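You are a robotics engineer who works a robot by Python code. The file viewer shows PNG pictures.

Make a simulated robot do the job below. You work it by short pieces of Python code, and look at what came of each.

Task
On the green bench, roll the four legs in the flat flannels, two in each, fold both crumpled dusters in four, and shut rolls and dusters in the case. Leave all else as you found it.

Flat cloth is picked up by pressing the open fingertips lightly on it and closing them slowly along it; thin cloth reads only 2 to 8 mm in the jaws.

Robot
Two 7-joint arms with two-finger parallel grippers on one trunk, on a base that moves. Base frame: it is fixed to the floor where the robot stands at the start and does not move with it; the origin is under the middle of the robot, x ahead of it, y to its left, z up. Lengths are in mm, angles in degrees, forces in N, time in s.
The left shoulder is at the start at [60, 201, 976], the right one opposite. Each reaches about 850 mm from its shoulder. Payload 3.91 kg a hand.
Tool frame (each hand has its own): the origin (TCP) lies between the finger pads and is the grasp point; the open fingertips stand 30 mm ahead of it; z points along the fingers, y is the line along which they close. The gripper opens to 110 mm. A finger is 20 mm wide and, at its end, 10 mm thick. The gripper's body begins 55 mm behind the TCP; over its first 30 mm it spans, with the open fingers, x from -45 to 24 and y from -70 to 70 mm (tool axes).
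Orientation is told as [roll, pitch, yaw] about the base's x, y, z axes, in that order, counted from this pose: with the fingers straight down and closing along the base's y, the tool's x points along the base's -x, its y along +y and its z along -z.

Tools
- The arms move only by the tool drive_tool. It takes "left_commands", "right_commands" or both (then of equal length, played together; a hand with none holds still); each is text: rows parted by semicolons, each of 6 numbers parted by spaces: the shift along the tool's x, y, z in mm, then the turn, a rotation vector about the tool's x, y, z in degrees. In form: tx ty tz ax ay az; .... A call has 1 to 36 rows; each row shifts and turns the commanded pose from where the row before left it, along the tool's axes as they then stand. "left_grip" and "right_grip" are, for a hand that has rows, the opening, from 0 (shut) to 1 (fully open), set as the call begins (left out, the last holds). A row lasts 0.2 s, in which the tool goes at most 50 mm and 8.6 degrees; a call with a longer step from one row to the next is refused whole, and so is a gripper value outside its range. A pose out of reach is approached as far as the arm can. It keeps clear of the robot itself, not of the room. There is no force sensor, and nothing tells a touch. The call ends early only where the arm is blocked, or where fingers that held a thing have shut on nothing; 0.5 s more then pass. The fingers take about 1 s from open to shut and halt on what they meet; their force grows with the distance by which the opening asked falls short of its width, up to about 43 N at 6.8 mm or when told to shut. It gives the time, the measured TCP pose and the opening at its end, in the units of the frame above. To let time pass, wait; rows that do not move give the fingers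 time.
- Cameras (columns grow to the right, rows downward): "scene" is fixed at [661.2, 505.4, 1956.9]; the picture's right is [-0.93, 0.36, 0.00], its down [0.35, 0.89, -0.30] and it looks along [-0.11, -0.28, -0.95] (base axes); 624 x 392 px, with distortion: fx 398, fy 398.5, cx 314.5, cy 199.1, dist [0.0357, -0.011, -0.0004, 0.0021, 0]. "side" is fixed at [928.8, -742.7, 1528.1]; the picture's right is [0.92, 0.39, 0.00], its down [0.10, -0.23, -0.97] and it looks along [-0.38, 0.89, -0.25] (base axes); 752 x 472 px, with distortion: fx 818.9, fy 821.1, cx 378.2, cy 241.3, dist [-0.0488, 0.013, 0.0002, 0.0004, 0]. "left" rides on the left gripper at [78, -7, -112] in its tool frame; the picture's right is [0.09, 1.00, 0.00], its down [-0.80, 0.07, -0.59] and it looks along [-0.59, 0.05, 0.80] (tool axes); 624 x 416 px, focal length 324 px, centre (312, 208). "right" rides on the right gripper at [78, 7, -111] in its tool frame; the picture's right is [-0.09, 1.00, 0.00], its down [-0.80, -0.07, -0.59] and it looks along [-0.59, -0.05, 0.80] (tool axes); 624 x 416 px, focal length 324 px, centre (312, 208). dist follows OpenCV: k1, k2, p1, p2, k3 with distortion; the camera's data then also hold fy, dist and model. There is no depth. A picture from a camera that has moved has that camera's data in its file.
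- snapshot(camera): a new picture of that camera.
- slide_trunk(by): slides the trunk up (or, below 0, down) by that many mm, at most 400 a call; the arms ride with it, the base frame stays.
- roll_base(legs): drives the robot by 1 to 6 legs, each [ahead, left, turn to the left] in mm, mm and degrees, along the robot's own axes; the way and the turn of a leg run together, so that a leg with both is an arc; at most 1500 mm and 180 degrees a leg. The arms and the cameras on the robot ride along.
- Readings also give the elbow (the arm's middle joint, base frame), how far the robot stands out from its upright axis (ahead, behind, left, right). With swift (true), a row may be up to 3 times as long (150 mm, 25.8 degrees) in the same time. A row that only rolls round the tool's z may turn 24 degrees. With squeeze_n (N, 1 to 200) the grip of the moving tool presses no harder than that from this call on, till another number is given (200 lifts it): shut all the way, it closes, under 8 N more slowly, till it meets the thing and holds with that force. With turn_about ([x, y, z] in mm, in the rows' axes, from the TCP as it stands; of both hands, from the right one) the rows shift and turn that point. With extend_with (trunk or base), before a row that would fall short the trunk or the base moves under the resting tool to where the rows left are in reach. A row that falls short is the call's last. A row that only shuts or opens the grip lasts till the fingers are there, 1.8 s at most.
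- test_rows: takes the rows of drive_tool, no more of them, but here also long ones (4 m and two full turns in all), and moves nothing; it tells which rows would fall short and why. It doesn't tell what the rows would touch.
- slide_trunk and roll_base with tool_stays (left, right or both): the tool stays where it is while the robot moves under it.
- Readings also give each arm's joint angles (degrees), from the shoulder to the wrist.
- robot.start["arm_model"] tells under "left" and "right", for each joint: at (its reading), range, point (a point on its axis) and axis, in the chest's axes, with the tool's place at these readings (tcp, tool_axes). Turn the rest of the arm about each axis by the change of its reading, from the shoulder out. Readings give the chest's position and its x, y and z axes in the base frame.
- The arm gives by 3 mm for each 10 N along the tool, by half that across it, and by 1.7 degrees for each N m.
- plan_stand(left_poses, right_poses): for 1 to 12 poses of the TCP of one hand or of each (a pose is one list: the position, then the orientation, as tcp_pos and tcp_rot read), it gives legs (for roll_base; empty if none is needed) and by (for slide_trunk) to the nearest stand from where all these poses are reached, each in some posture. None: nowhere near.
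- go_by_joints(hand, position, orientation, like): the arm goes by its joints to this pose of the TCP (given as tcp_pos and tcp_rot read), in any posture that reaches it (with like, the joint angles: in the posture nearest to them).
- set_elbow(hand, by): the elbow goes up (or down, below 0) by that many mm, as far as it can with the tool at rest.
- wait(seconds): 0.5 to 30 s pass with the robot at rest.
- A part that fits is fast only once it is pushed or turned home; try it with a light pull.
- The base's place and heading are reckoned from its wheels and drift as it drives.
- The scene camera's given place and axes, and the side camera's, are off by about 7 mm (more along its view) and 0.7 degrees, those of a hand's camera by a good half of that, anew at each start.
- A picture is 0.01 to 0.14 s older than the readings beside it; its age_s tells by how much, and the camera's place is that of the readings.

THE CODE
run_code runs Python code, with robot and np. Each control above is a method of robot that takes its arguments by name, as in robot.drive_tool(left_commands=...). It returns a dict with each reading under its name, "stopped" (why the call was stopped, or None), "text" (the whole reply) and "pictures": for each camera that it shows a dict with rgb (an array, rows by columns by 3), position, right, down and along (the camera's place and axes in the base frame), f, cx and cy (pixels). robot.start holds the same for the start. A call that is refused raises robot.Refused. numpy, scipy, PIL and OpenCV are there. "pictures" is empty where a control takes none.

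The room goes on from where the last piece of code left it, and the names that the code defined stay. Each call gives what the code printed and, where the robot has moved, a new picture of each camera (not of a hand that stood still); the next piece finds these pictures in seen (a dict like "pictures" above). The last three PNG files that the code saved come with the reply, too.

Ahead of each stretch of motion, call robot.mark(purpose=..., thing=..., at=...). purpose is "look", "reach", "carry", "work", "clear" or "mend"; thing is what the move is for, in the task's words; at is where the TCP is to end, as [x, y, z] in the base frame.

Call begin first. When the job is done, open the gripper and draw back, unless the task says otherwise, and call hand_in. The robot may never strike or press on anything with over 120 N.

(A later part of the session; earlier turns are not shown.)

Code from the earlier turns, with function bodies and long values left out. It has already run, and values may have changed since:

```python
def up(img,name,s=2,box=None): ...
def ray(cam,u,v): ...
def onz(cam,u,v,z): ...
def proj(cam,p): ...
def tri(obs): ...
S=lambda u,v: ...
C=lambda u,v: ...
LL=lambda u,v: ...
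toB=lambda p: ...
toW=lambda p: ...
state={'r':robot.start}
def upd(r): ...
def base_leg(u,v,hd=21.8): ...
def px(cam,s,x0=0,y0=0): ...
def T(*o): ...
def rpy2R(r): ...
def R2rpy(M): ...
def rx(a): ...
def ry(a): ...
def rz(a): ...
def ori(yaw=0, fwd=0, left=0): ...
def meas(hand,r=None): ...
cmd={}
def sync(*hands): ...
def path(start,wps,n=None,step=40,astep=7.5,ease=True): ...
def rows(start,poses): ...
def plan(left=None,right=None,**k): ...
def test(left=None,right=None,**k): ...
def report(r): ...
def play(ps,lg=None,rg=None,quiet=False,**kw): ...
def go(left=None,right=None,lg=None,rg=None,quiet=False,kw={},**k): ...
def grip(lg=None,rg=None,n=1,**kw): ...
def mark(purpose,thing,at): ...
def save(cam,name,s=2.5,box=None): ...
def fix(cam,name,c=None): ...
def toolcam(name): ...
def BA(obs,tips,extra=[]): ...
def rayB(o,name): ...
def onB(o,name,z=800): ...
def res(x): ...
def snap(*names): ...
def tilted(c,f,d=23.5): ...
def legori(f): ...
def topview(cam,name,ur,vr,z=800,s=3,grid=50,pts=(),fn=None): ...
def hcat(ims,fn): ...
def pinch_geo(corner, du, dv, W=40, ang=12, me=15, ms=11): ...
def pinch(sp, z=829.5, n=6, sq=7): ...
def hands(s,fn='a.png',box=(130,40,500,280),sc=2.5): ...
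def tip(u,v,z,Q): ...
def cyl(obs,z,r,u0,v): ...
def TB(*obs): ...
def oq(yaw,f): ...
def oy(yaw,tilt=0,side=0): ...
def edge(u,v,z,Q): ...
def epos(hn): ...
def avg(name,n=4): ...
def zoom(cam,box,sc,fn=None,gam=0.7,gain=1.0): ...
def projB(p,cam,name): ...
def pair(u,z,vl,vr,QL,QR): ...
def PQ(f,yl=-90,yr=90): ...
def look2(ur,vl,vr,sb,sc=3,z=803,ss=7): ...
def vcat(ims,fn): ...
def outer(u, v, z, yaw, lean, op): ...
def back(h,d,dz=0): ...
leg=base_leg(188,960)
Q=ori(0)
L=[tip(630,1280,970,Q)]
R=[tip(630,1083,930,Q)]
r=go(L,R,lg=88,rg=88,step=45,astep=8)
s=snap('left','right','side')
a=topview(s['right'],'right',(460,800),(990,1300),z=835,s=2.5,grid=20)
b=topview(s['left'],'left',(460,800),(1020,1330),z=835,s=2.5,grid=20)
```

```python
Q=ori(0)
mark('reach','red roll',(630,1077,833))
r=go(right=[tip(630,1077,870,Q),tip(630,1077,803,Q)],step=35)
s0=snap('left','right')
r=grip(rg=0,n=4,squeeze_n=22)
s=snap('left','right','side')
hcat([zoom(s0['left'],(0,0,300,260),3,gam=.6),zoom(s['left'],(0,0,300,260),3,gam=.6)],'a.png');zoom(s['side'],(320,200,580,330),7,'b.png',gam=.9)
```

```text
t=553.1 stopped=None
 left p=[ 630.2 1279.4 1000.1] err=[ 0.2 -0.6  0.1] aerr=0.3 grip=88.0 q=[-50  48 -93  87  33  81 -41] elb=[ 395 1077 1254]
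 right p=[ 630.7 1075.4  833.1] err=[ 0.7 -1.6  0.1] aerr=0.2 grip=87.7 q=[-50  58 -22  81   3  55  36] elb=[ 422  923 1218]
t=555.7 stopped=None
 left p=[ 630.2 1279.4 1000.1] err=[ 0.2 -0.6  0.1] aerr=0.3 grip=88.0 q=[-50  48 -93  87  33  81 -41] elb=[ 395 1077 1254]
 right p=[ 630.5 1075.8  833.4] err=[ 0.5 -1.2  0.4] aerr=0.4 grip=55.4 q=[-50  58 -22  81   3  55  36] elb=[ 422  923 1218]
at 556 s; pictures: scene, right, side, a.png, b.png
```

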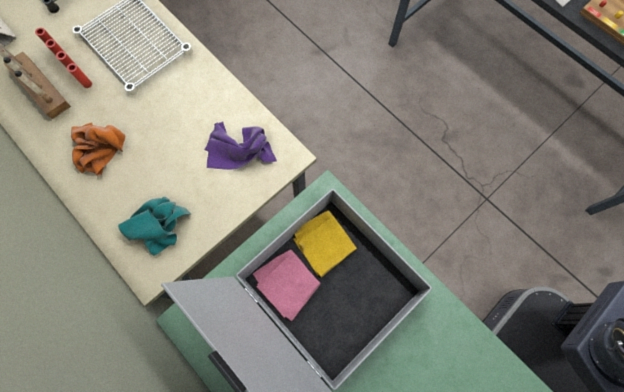

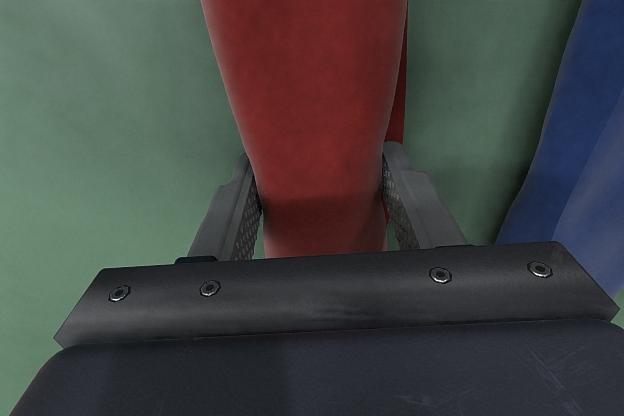

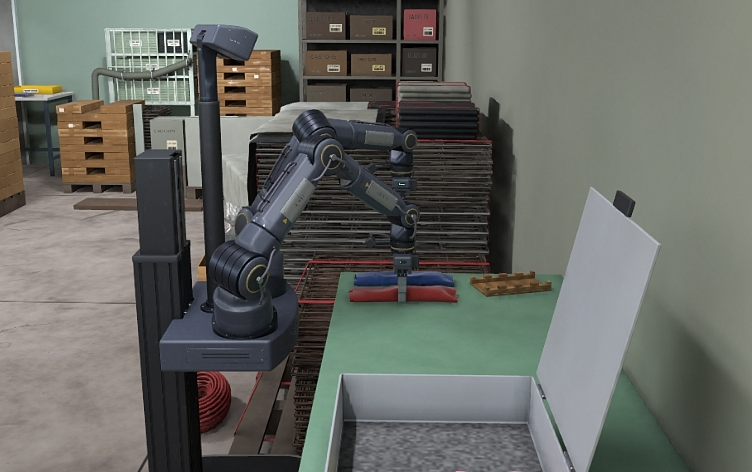

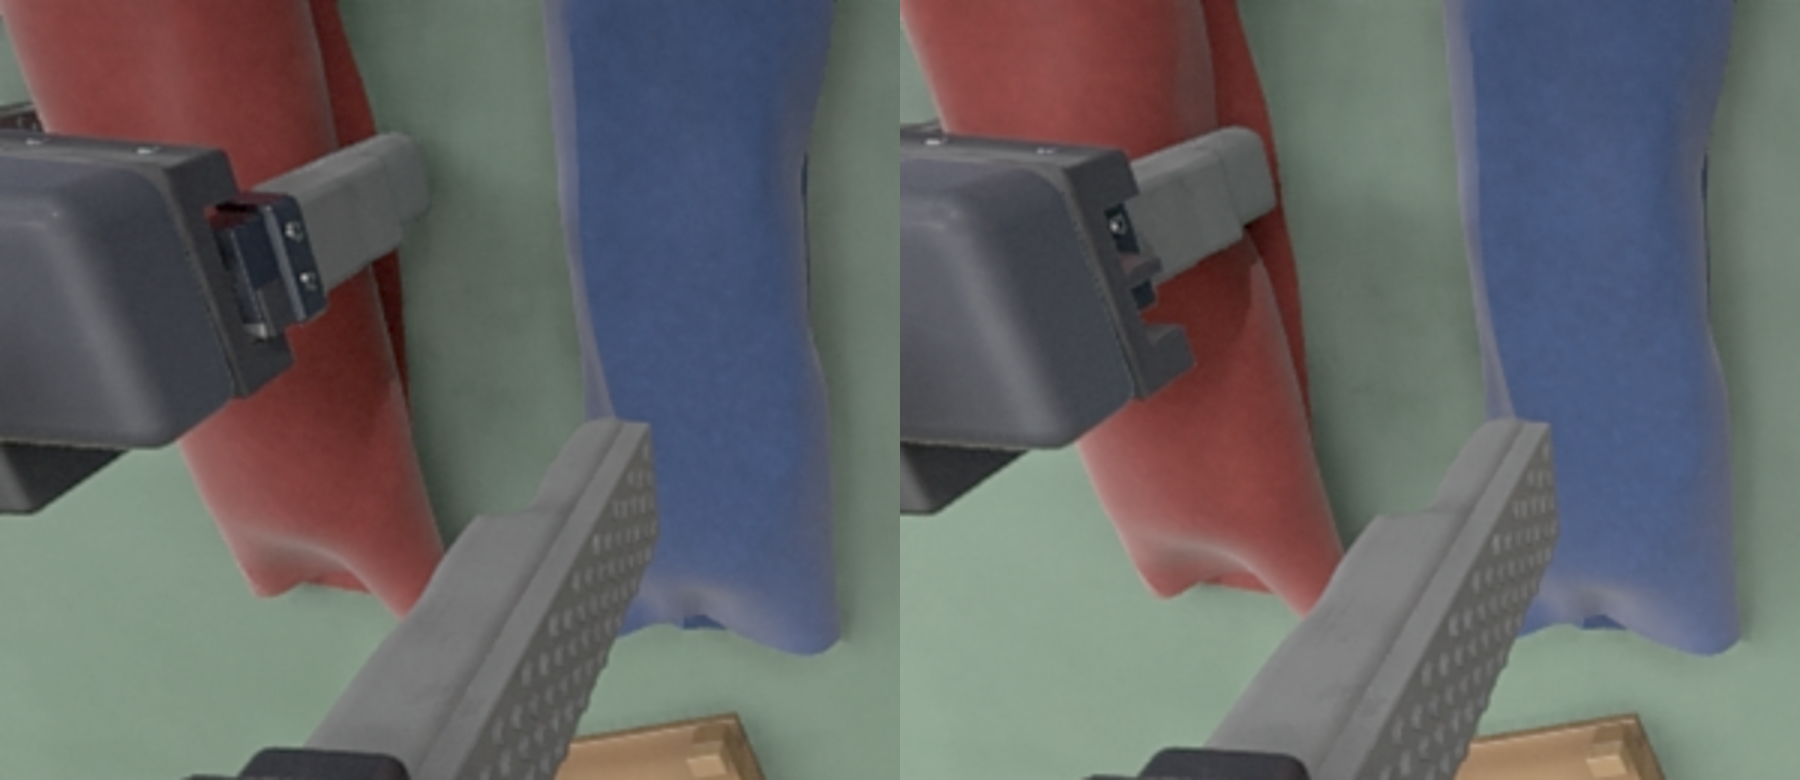

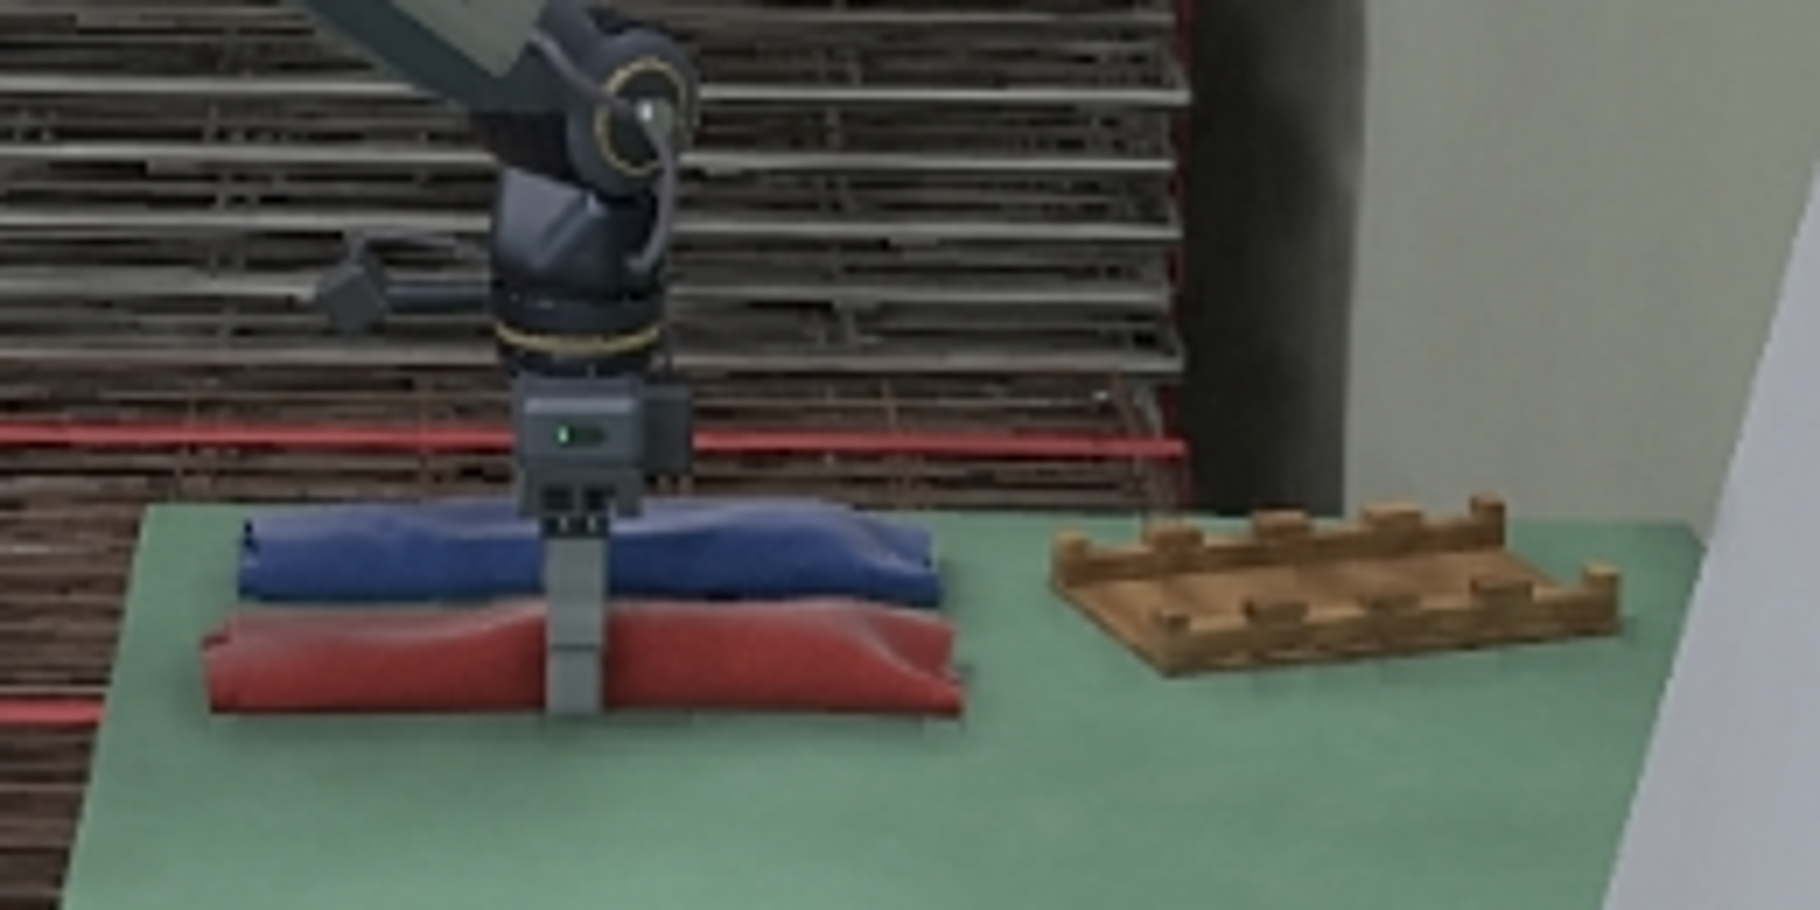

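```python
Q=ori(0)
mark('carry','red roll',(660,900,1020))
R=[tip(630,1077,850,Q),tip(636,1050,915,Q),tip(660,900,990,Q)]
L=[tip(630,1275,965,Q),tip(630,1255,950,Q),tip(630,1205,910,Q)]
print(test(L,R,step=25)[:200])
r=go(L,R,step=25)
s=snap('left','right','side')
b=topview(s['left'],'left',(540,800),(1120,1300),z=822,s=3.5,grid=20,fn='a.png')
zoom(s['side'],(320,180,520,330),8,'b.png',gam=.9)
```

```text
every row is in reach
t=559.5 stopped=None
 left p=[ 630.2 1204.3  939.8] err=[ 0.2 -0.7 -0.2] aerr=0.3 grip=88.0 q=[-56  55 -88  96  39  73 -36] elb=[ 387 1030 1238]
 right p=[ 660.3  899.7 1020.5] err=[ 0.3 -0.3  0.5] aerr=0.3 grip=55.4 q=[-44  32 -29  79  -4  79  20] elb=[ 371  793 1287]
at 560 s; pictures: scene, right, left, side, a.png, b.png
```

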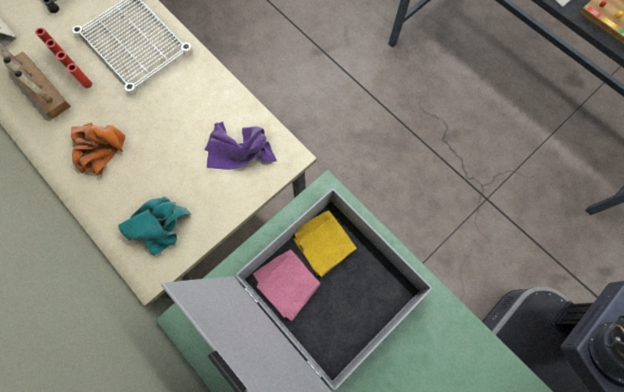

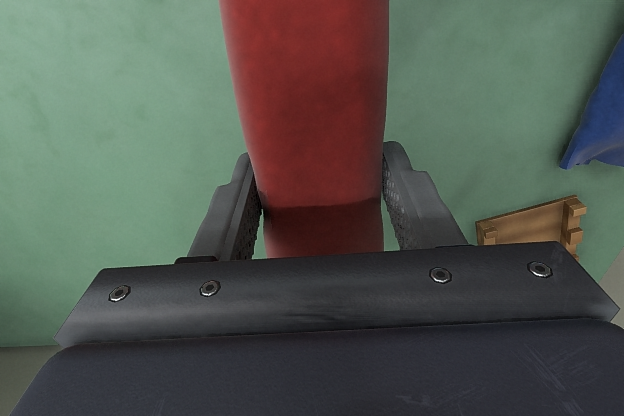

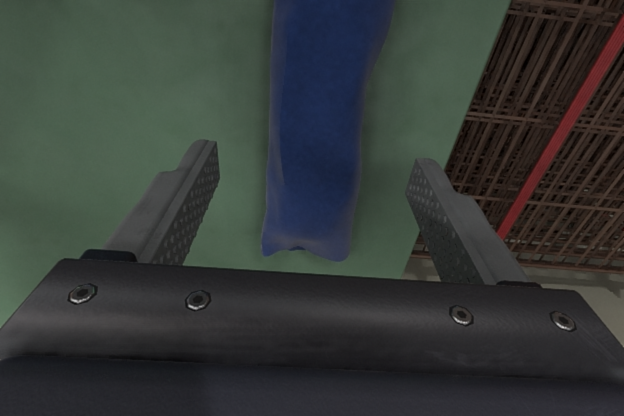

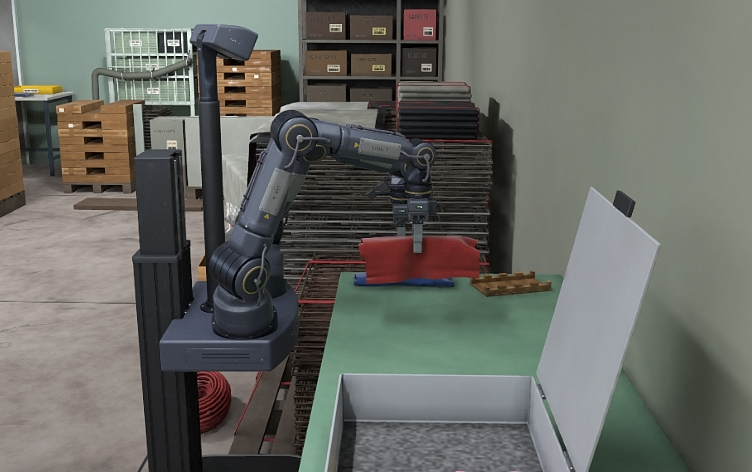

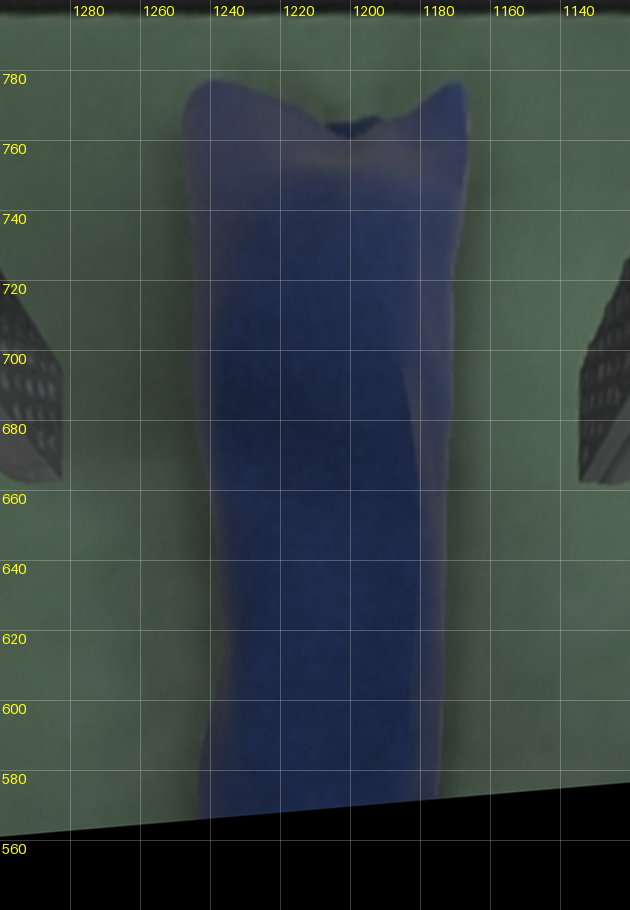

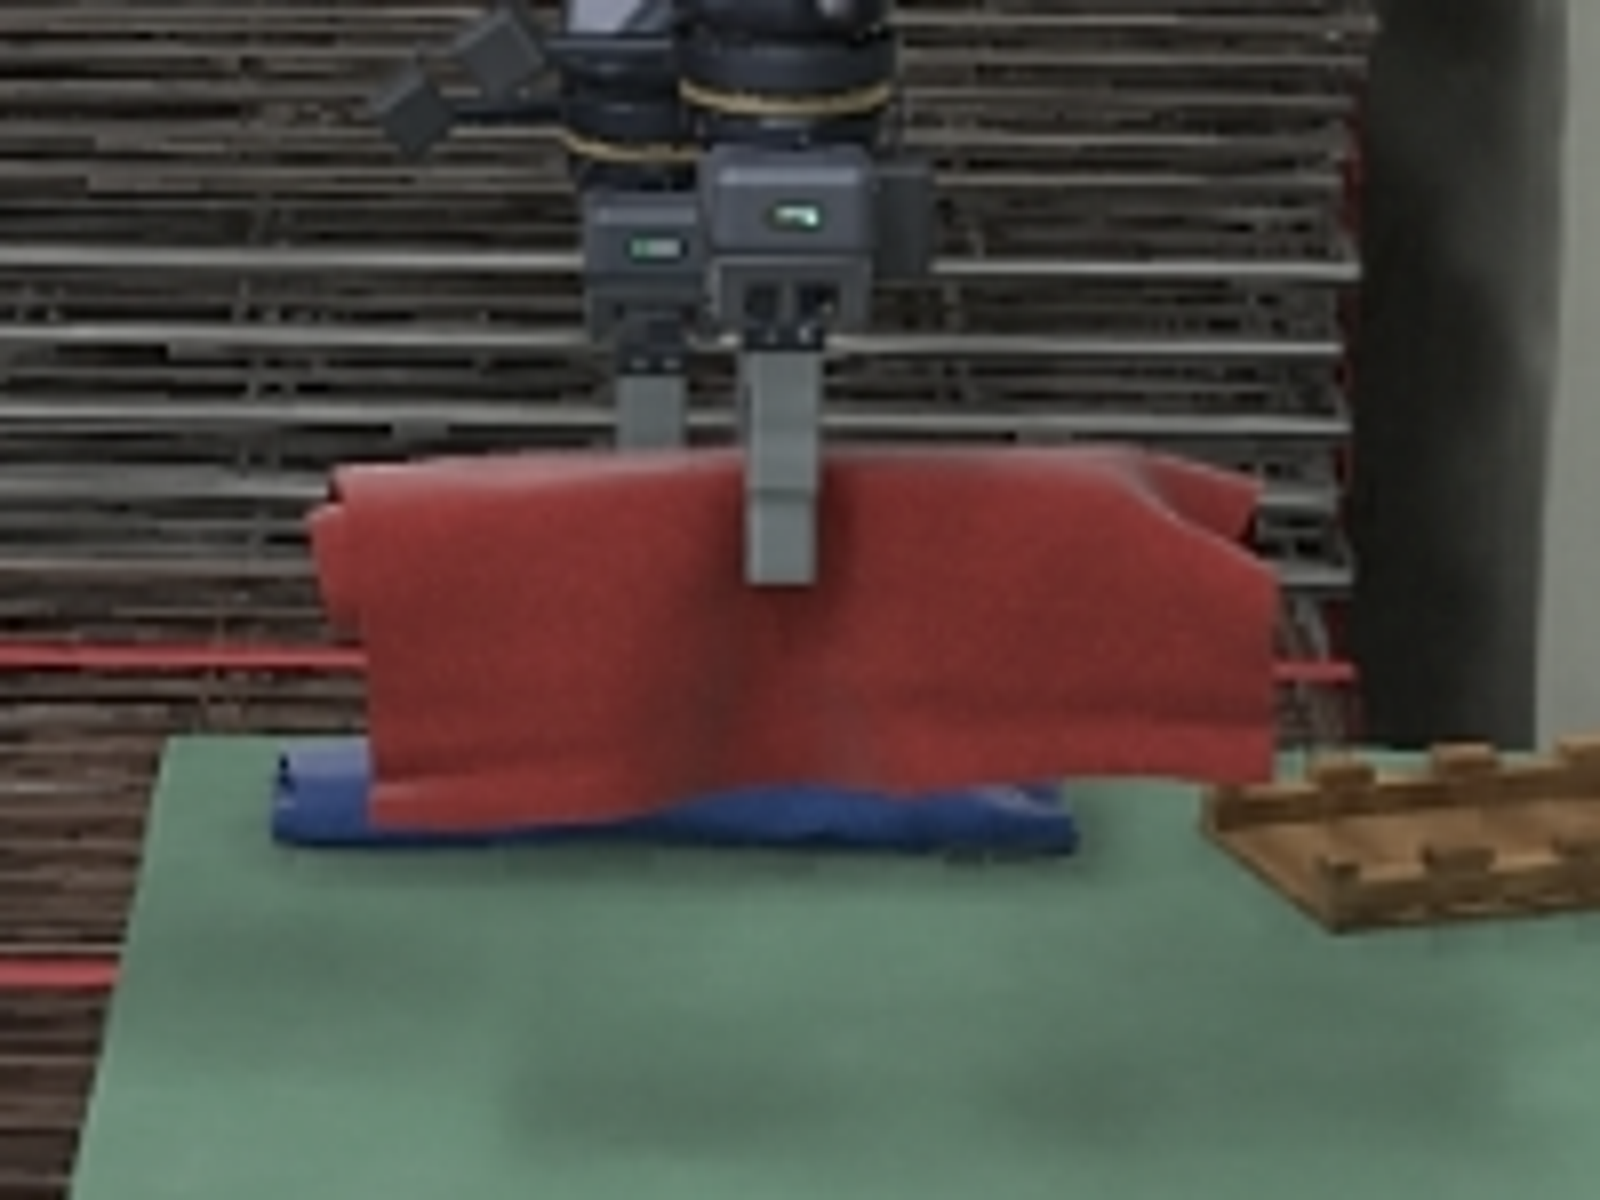

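```python
Q=ori(0)
mark('reach','blue roll',(630,1205,833))
r=go(left=[tip(630,1205.5,860,Q),tip(630,1205.5,803.5,Q)],step=35)
r=grip(lg=0,n=4,squeeze_n=22)
s=snap('left','side')
zoom(s['side'],(320,180,520,330),8,'b.png',gam=.9)
```

```text
t=561.0 stopped=None
 left p=[ 630.3 1205.1  833.4] err=[ 0.3 -0.4 -0.1] aerr=0.2 grip=88.0 q=[-48  62 -77 103  48  59 -43] elb=[ 433 1026 1203]
 right p=[ 660.   899.5 1020.2] err=[-0.  -0.5  0.2] aerr=0.4 grip=55.4 q=[-44  32 -29  79  -4  79  20] elb=[ 371  793 1288]
t=563.6 stopped=None
 left p=[ 630.  1205.   833.8] err=[-0.  -0.5  0.3] aerr=0.2 grip=55.4 q=[-48  62 -77 103  48  58 -42] elb=[ 432 1026 1203]
 right p=[ 660.1  899.6 1020.2] err=[ 0.1 -0.4  0.2] aerr=0.4 grip=55.4 q=[-44  32 -29  79  -4  79  20] elb=[ 371  793 1288]
at 564 s; pictures: scene, left, side, b.png
```

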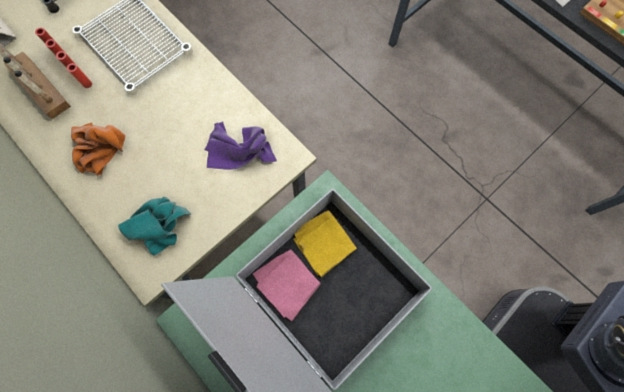

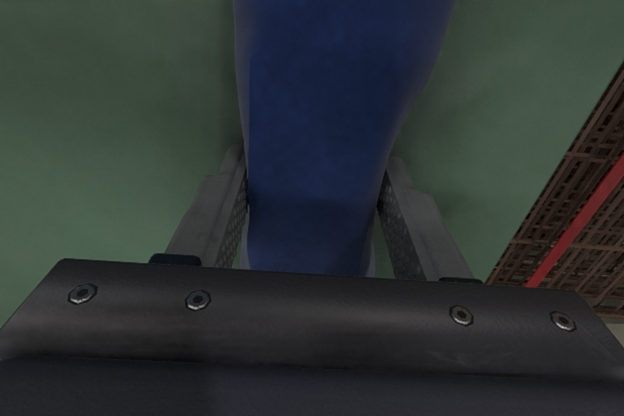

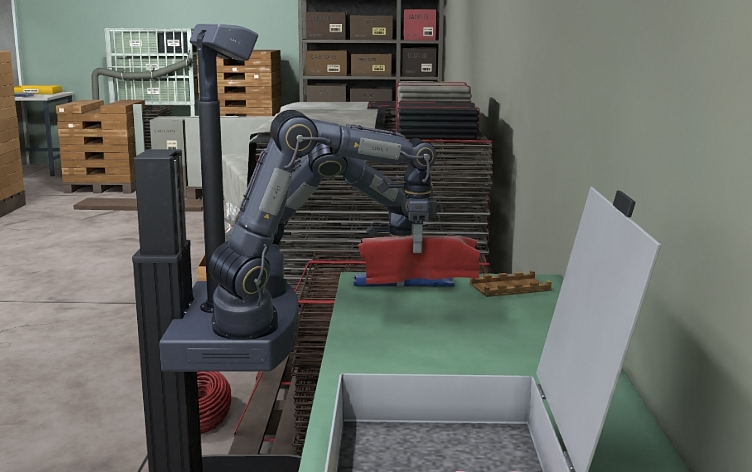

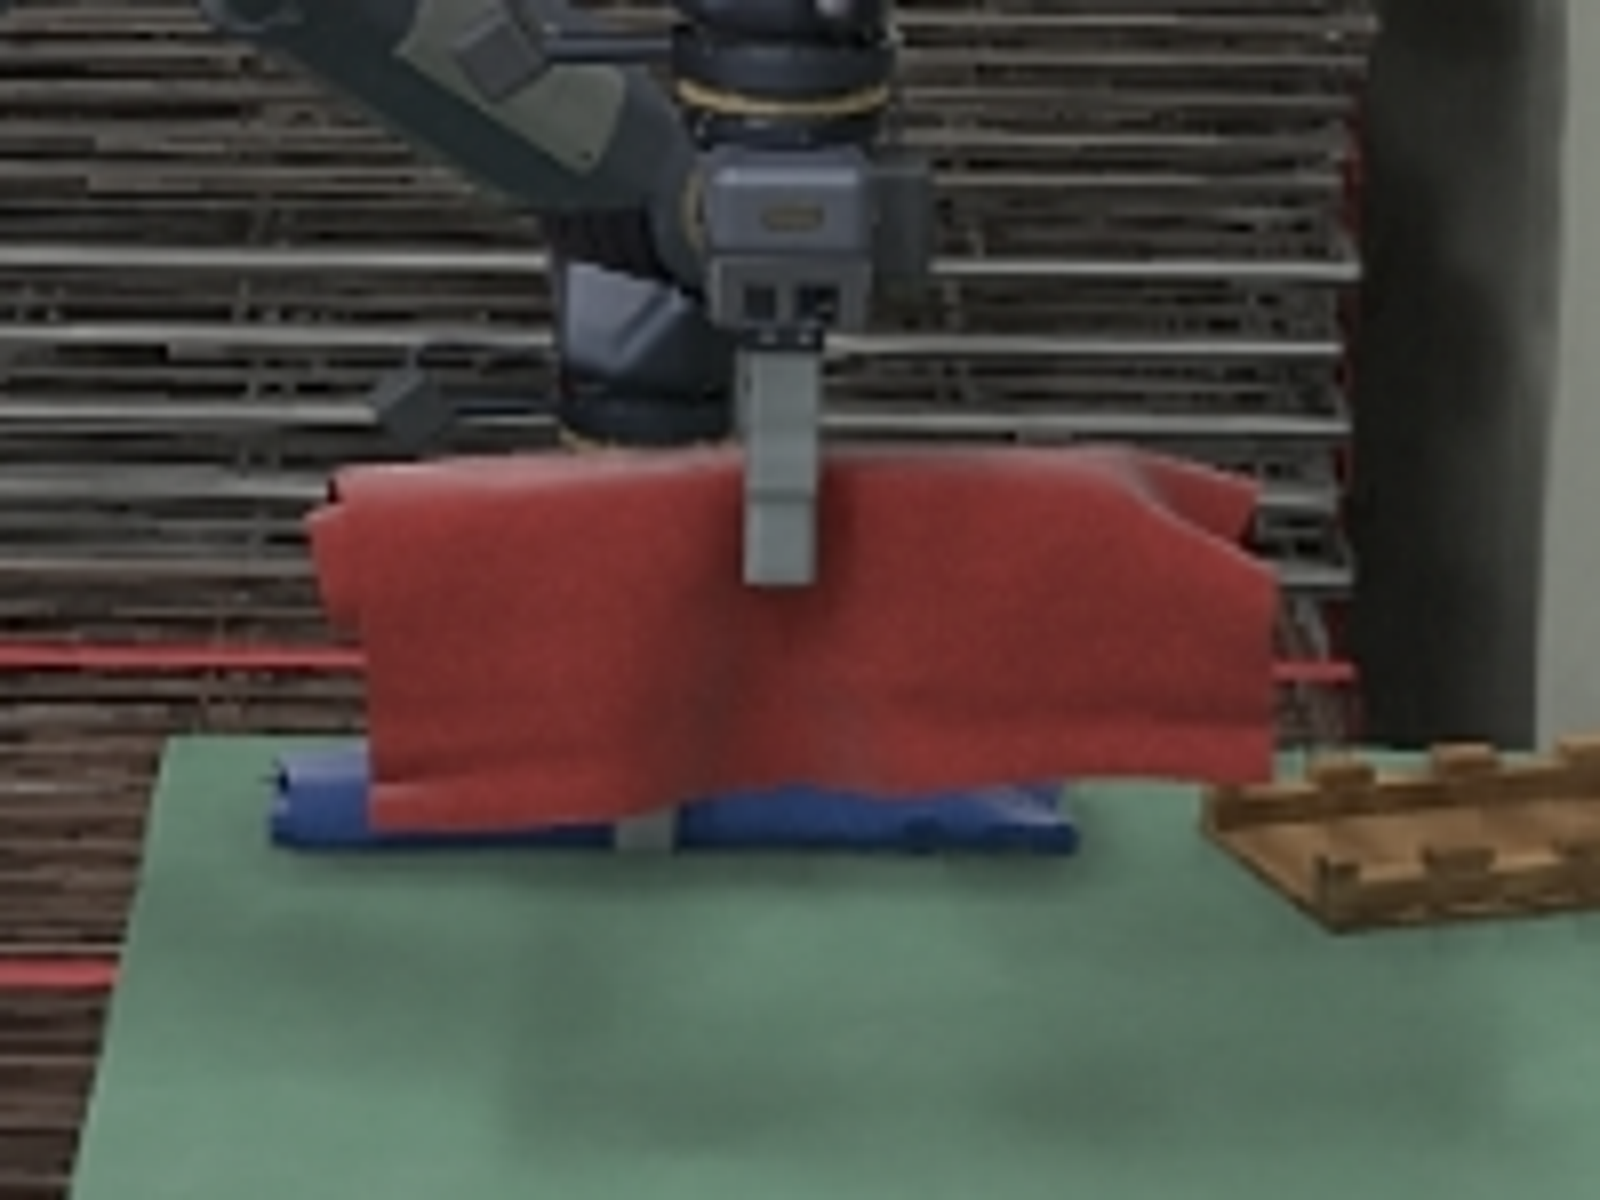

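```python
Q=ori(0)
mark('carry','blue roll',(650,1190,1030))
L=[tip(630,1205.5,850,Q),tip(635,1202,920,Q),tip(650,1190,1000,Q)]
R=[tip(660,901,995,Q),tip(660,903,1003,Q),tip(660,905,1010,Q)]
r=go(L,R,step=25)
s=snap('left','right','side')
zoom(s['side'],(320,180,520,330),8,'b.png',gam=.9)
print(robot.start['arm_model']['left'])
```

```text
t=565.9 stopped=None
 left p=[ 650.3 1189.8 1031.3] err=[ 0.3 -0.2  1.3] aerr=0.2 grip=55.4 q=[-58  52 -93  82  35  88 -30] elb=[ 377 1036 1248]
 right p=[ 660.4  904.1 1040.1] err=[ 0.4 -0.9  0.1] aerr=0.4 grip=55.4 q=[-44  32 -29  76  -4  82  20] elb=[ 369  794 1288]
{'at': [8.23, -0.96, 2.99, 68.35, -21.2, 109.25, -12.68], 'range': [[-129.0, 129.0], [-84.0, 118.0], [-147.0, 147.0], [2.0, 152.0], [-164.0, 164.0], [-115.0, 115.0], [-172.0, 172.0]], 'point': [[59.1, 145.5, -150.8], [58.9, 200.6, 0.5], [57.2, 235.1, 95.8], [53.0, 315.5, 318.3], [144.7, 336.5, 351.6], [339.7, 381.1, 422.4], [340.0, 381.2, 352.4]], 'axis': [[-0.001, 0.3421, 0.9397], [-0.1428, 0.93, -0.3388], [0.0177, -0.3398, -0.9403], [-0.091, 0.936, -0.34], [-0.919, -0.2104, -0.3336], [-0.2236, 0.9747, 0.0009], [-0.0038, -0.0018, 1.0]], 'slides': [False, False, False, False, False, False, False], 'tcp': [340.5, 381.5, 217.4], 'tool_axes': [[-1.0, -0.0041, -0.0038], [-0.0041, 1.0, 0.0018], [0.0038, 0.0018, -1.0]]}
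at 566 s; pictures: scene, right, left, side, b.png
```

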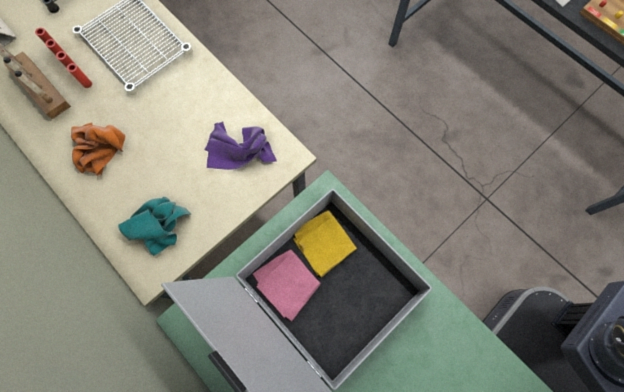

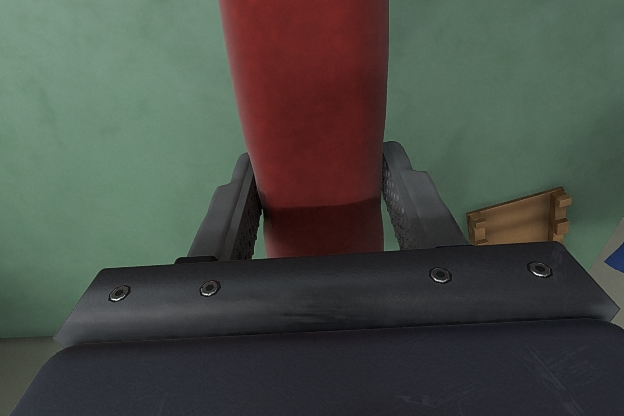

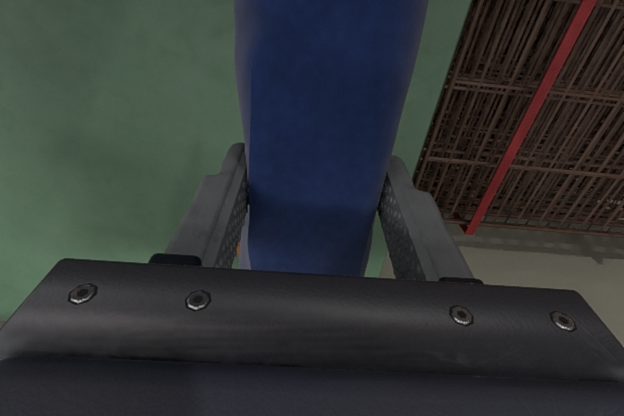

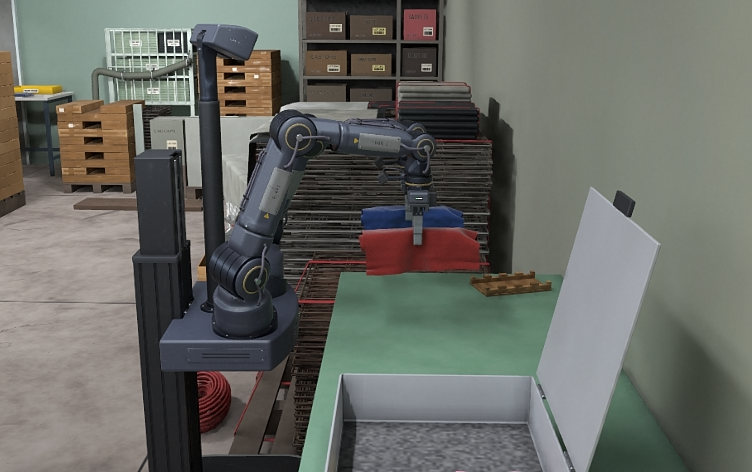

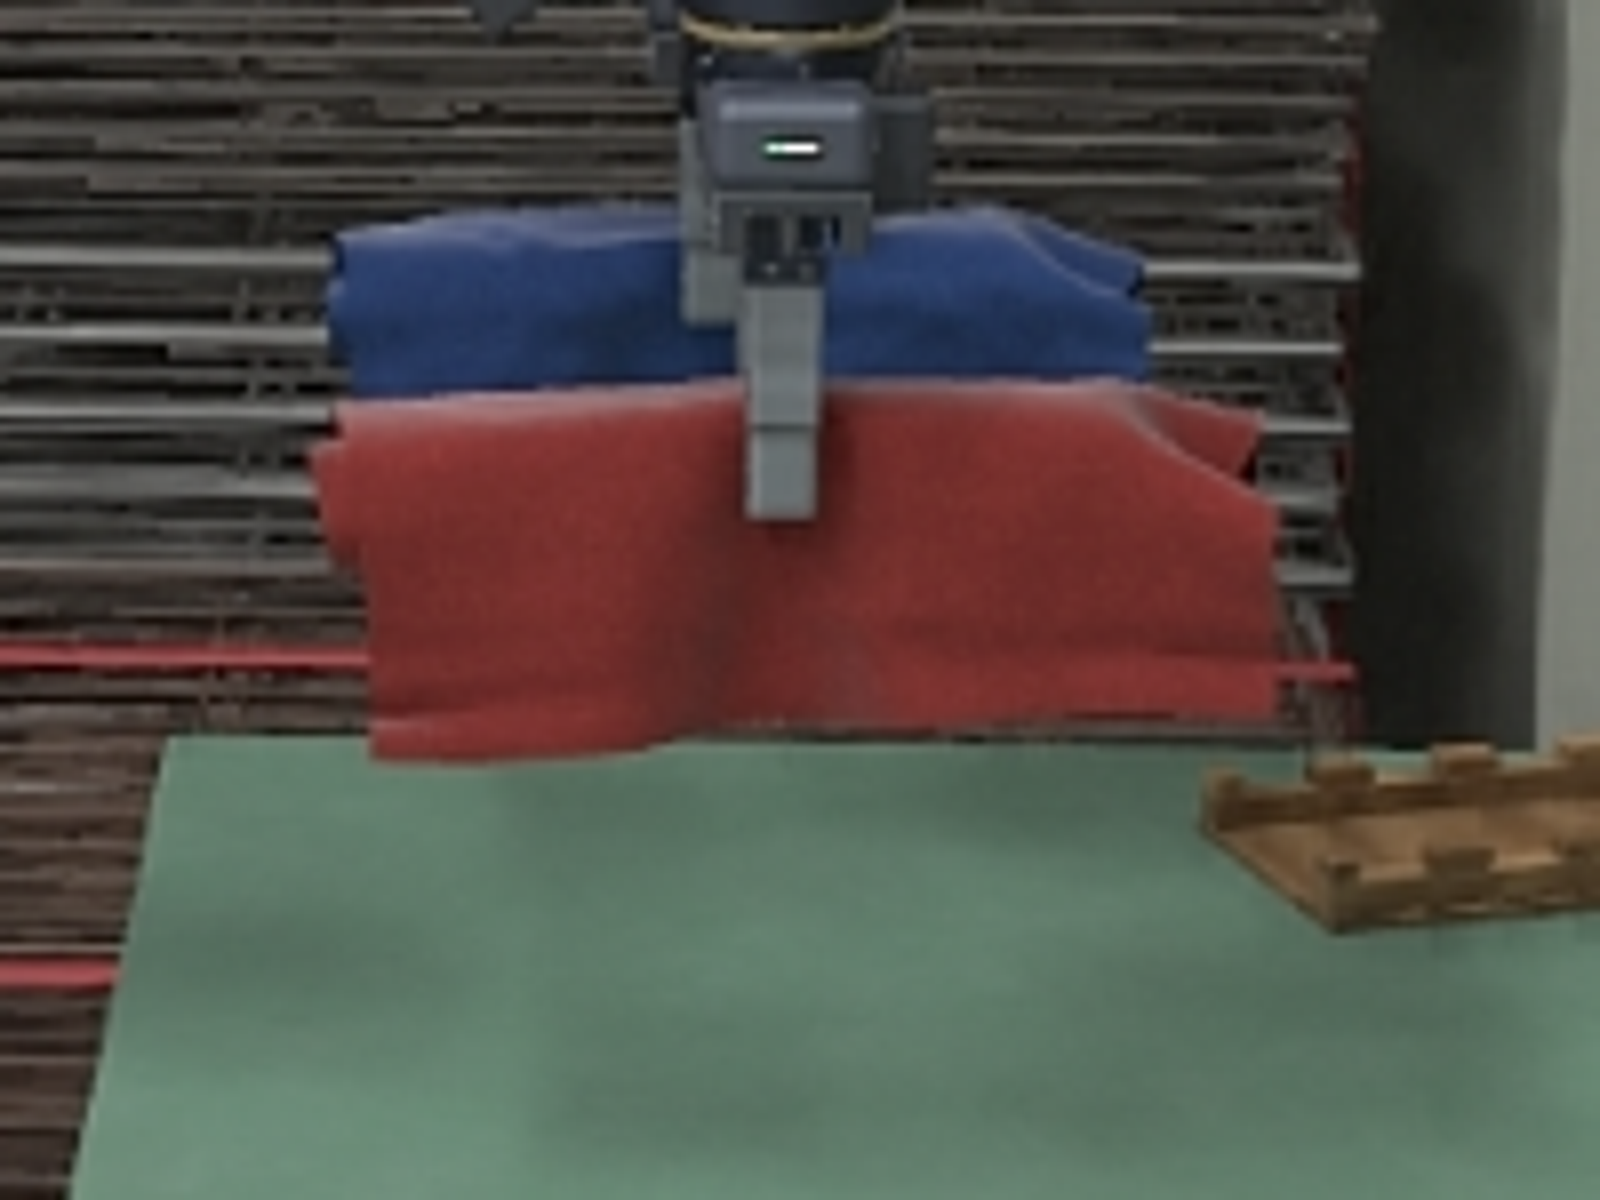

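```python
HU,HZ=859.,900.
def lidpose(th,beta,rad=320,vt=345,off=0,hu=None,hz=None):
    hu=HU if hu is None else hu;hz=HZ if hz is None else hz
    t=np.radians(th);rr=np.array([-np.cos(t),0,np.sin(t)]);nn=np.array([np.sin(t),0,np.cos(t)])
    Q=ry(th)@ori(0,0,-(90-beta))
    p=np.array([hu,vt,hz])+rad*rr+off*nn
    return tip(*p,Q)
print(lidpose(103,-30),lidpose(0,25))
def sh(P,d): return [(p+d,Q) for p,Q in P]
for bv in (340,400,460):
    d=np.array([178.7-188,967.8-bv,0])
    Lp=[tip(667,330,950,ori(0,0,40)),tip(667,320,880,ori(0,0,40)),tip(667,280,812,ori(0,0,10))]
    Rp=[tip(600,-100,1000,ori(0))]*3
    t=test(sh(Lp,d),sh(Rp,d),step=150,astep=25)
    print(bv,'blue',t[:300])
    Lp=[lidpose(103,-30,vt=450),lidpose(103,-30),lidpose(80,-20),lidpose(60,-5),lidpose(40,10),lidpose(20,20),lidpose(0,25),lidpose(0,25,vt=400)]
    try:
        t=test(sh(Lp,d),None,step=150,astep=25)
    except Exception as e: t=str(e)
    print(bv,'lid',t[:500])
```

```text
(array([ 916.4,  371. , 1215.2]), array([[ 0.2, -0.8,  0.5],
       [ 0. , -0.5, -0.9],
       [ 1. ,  0.2, -0.1]])) (array([539. , 372.2, 912.7]), array([[-1. ,  0. ,  0. ],
       [ 0. ,  0.4, -0.9],
       [ 0. , -0.9, -0.4]]))
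340 blue every row is in reach
340 lid the rows must be a list of 1 to 36 entries
400 blue every row is in reach
400 lid the rows must be a list of 1 to 36 entries
460 blue left hand would fall short: row 11, 12, 13 (row 11: joint 6 at its end (1 is at the shoulder); short by 14.0 mm and 3.0 degrees; another posture of the arm reaches the last pose; with extend_with the robot looks for a place from which the rows are in reach)
460 lid the rows must be a list of 1 to 36 entries
at 567 s; pictures: scene, side
```

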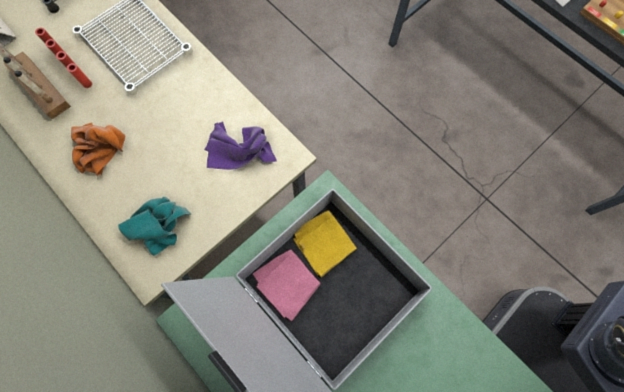

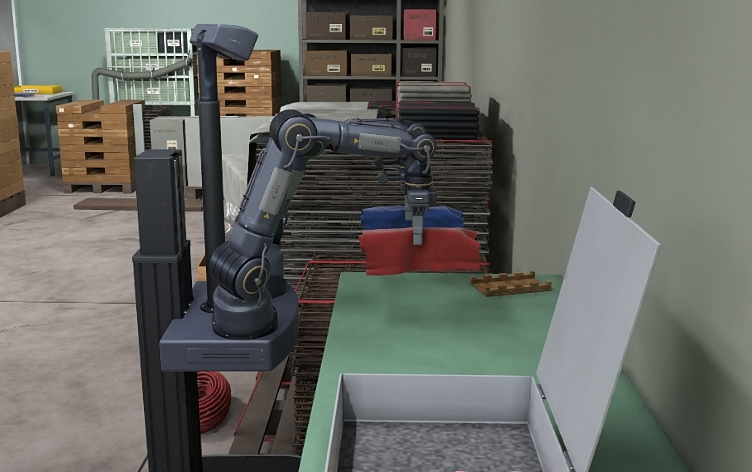

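```python
def test_raw(L=None,R=None):
    W={a:b for a,b in (('left',L),('right',R)) if b}
    return robot.test_rows(**{a+'_commands':rows(cmd[a],p) for a,p in W.items()})['text']
for bv in (340,380,420):
    d=np.array([178.7-188,967.8-bv,0])
    Lp=[tip(700,450,1100,ori(0,0,-40)),lidpose(103,-30,vt=450),lidpose(103,-30),lidpose(90,-25),lidpose(80,-20),lidpose(70,-12),lidpose(60,-5),lidpose(50,3),lidpose(40,10),lidpose(30,15),lidpose(20,20),lidpose(10,23),lidpose(0,25),lidpose(0,25,vt=400)]
    Rp=[tip(600,-100,1000,ori(0))]*len(Lp)
    try: t=test_raw(sh(Lp,d),sh(Rp,d))
    except Exception as e: t=str(e)
    print(bv,'lid',t[:500])
```

```text
340 lid every row is in reach
380 lid every row is in reach
420 lid every row is in reach
at 567 s; pictures: scene, side
```

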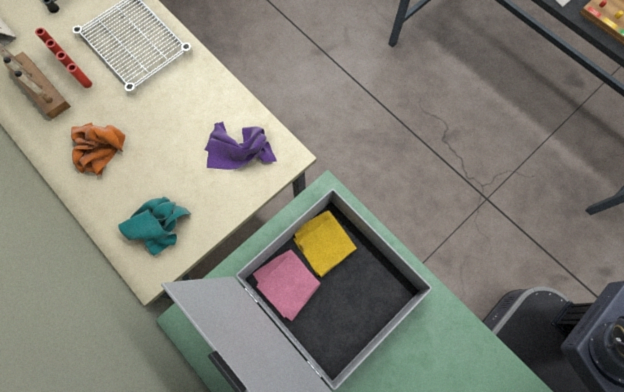

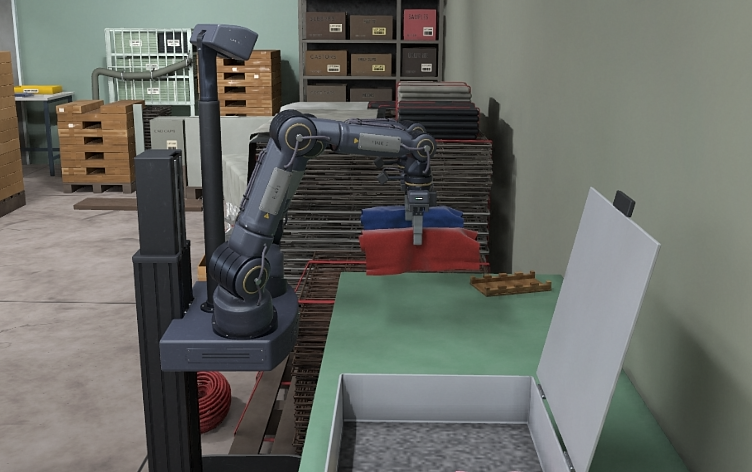

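```python
mark('carry','red roll',(668,290,1040))
leg=base_leg(186,362);print(leg)
r=upd(robot.roll_base(legs=[leg]));sync();report(r)
print(r['robot x, y, heading'],toB([*r['robot x, y, heading'][:2],0]))
s=snap('left','right','side')
a=topview(s['right'],'right',(560,900),(-40,420),z=898,s=2,grid=20)
b=topview(s['right'],'right',(560,900),(-40,420),z=807,s=2,grid=20)
hcat([a,b],'a.png')
zoom(avg('scene',3),(220,180,500,392),6,'b.png')
zoom(s['side'],(320,220,600,472),5,'c.png',gam=.9)
```

```text
[-0.6702227386411339, -605.4632191483404, -1.5]
t=585.7 stopped=None
 left p=[ 663.2  588.9 1030.8] err=[0. 0. 0.] aerr=0.0 grip=55.4 q=[-58  52 -93  82  35  88 -30] elb=[ 386  442 1248]
 right p=[ 666.9  303.2 1039.8] err=[0. 0. 0.] aerr=0.0 grip=55.4 q=[-44  32 -29  76  -4  82  20] elb=[ 373  200 1288]
[28.2, 422.8, 22.3] [183.2 382.1   0. ]
at 587 s; pictures: scene, right, left, side, a.png, b.png, c.png
```

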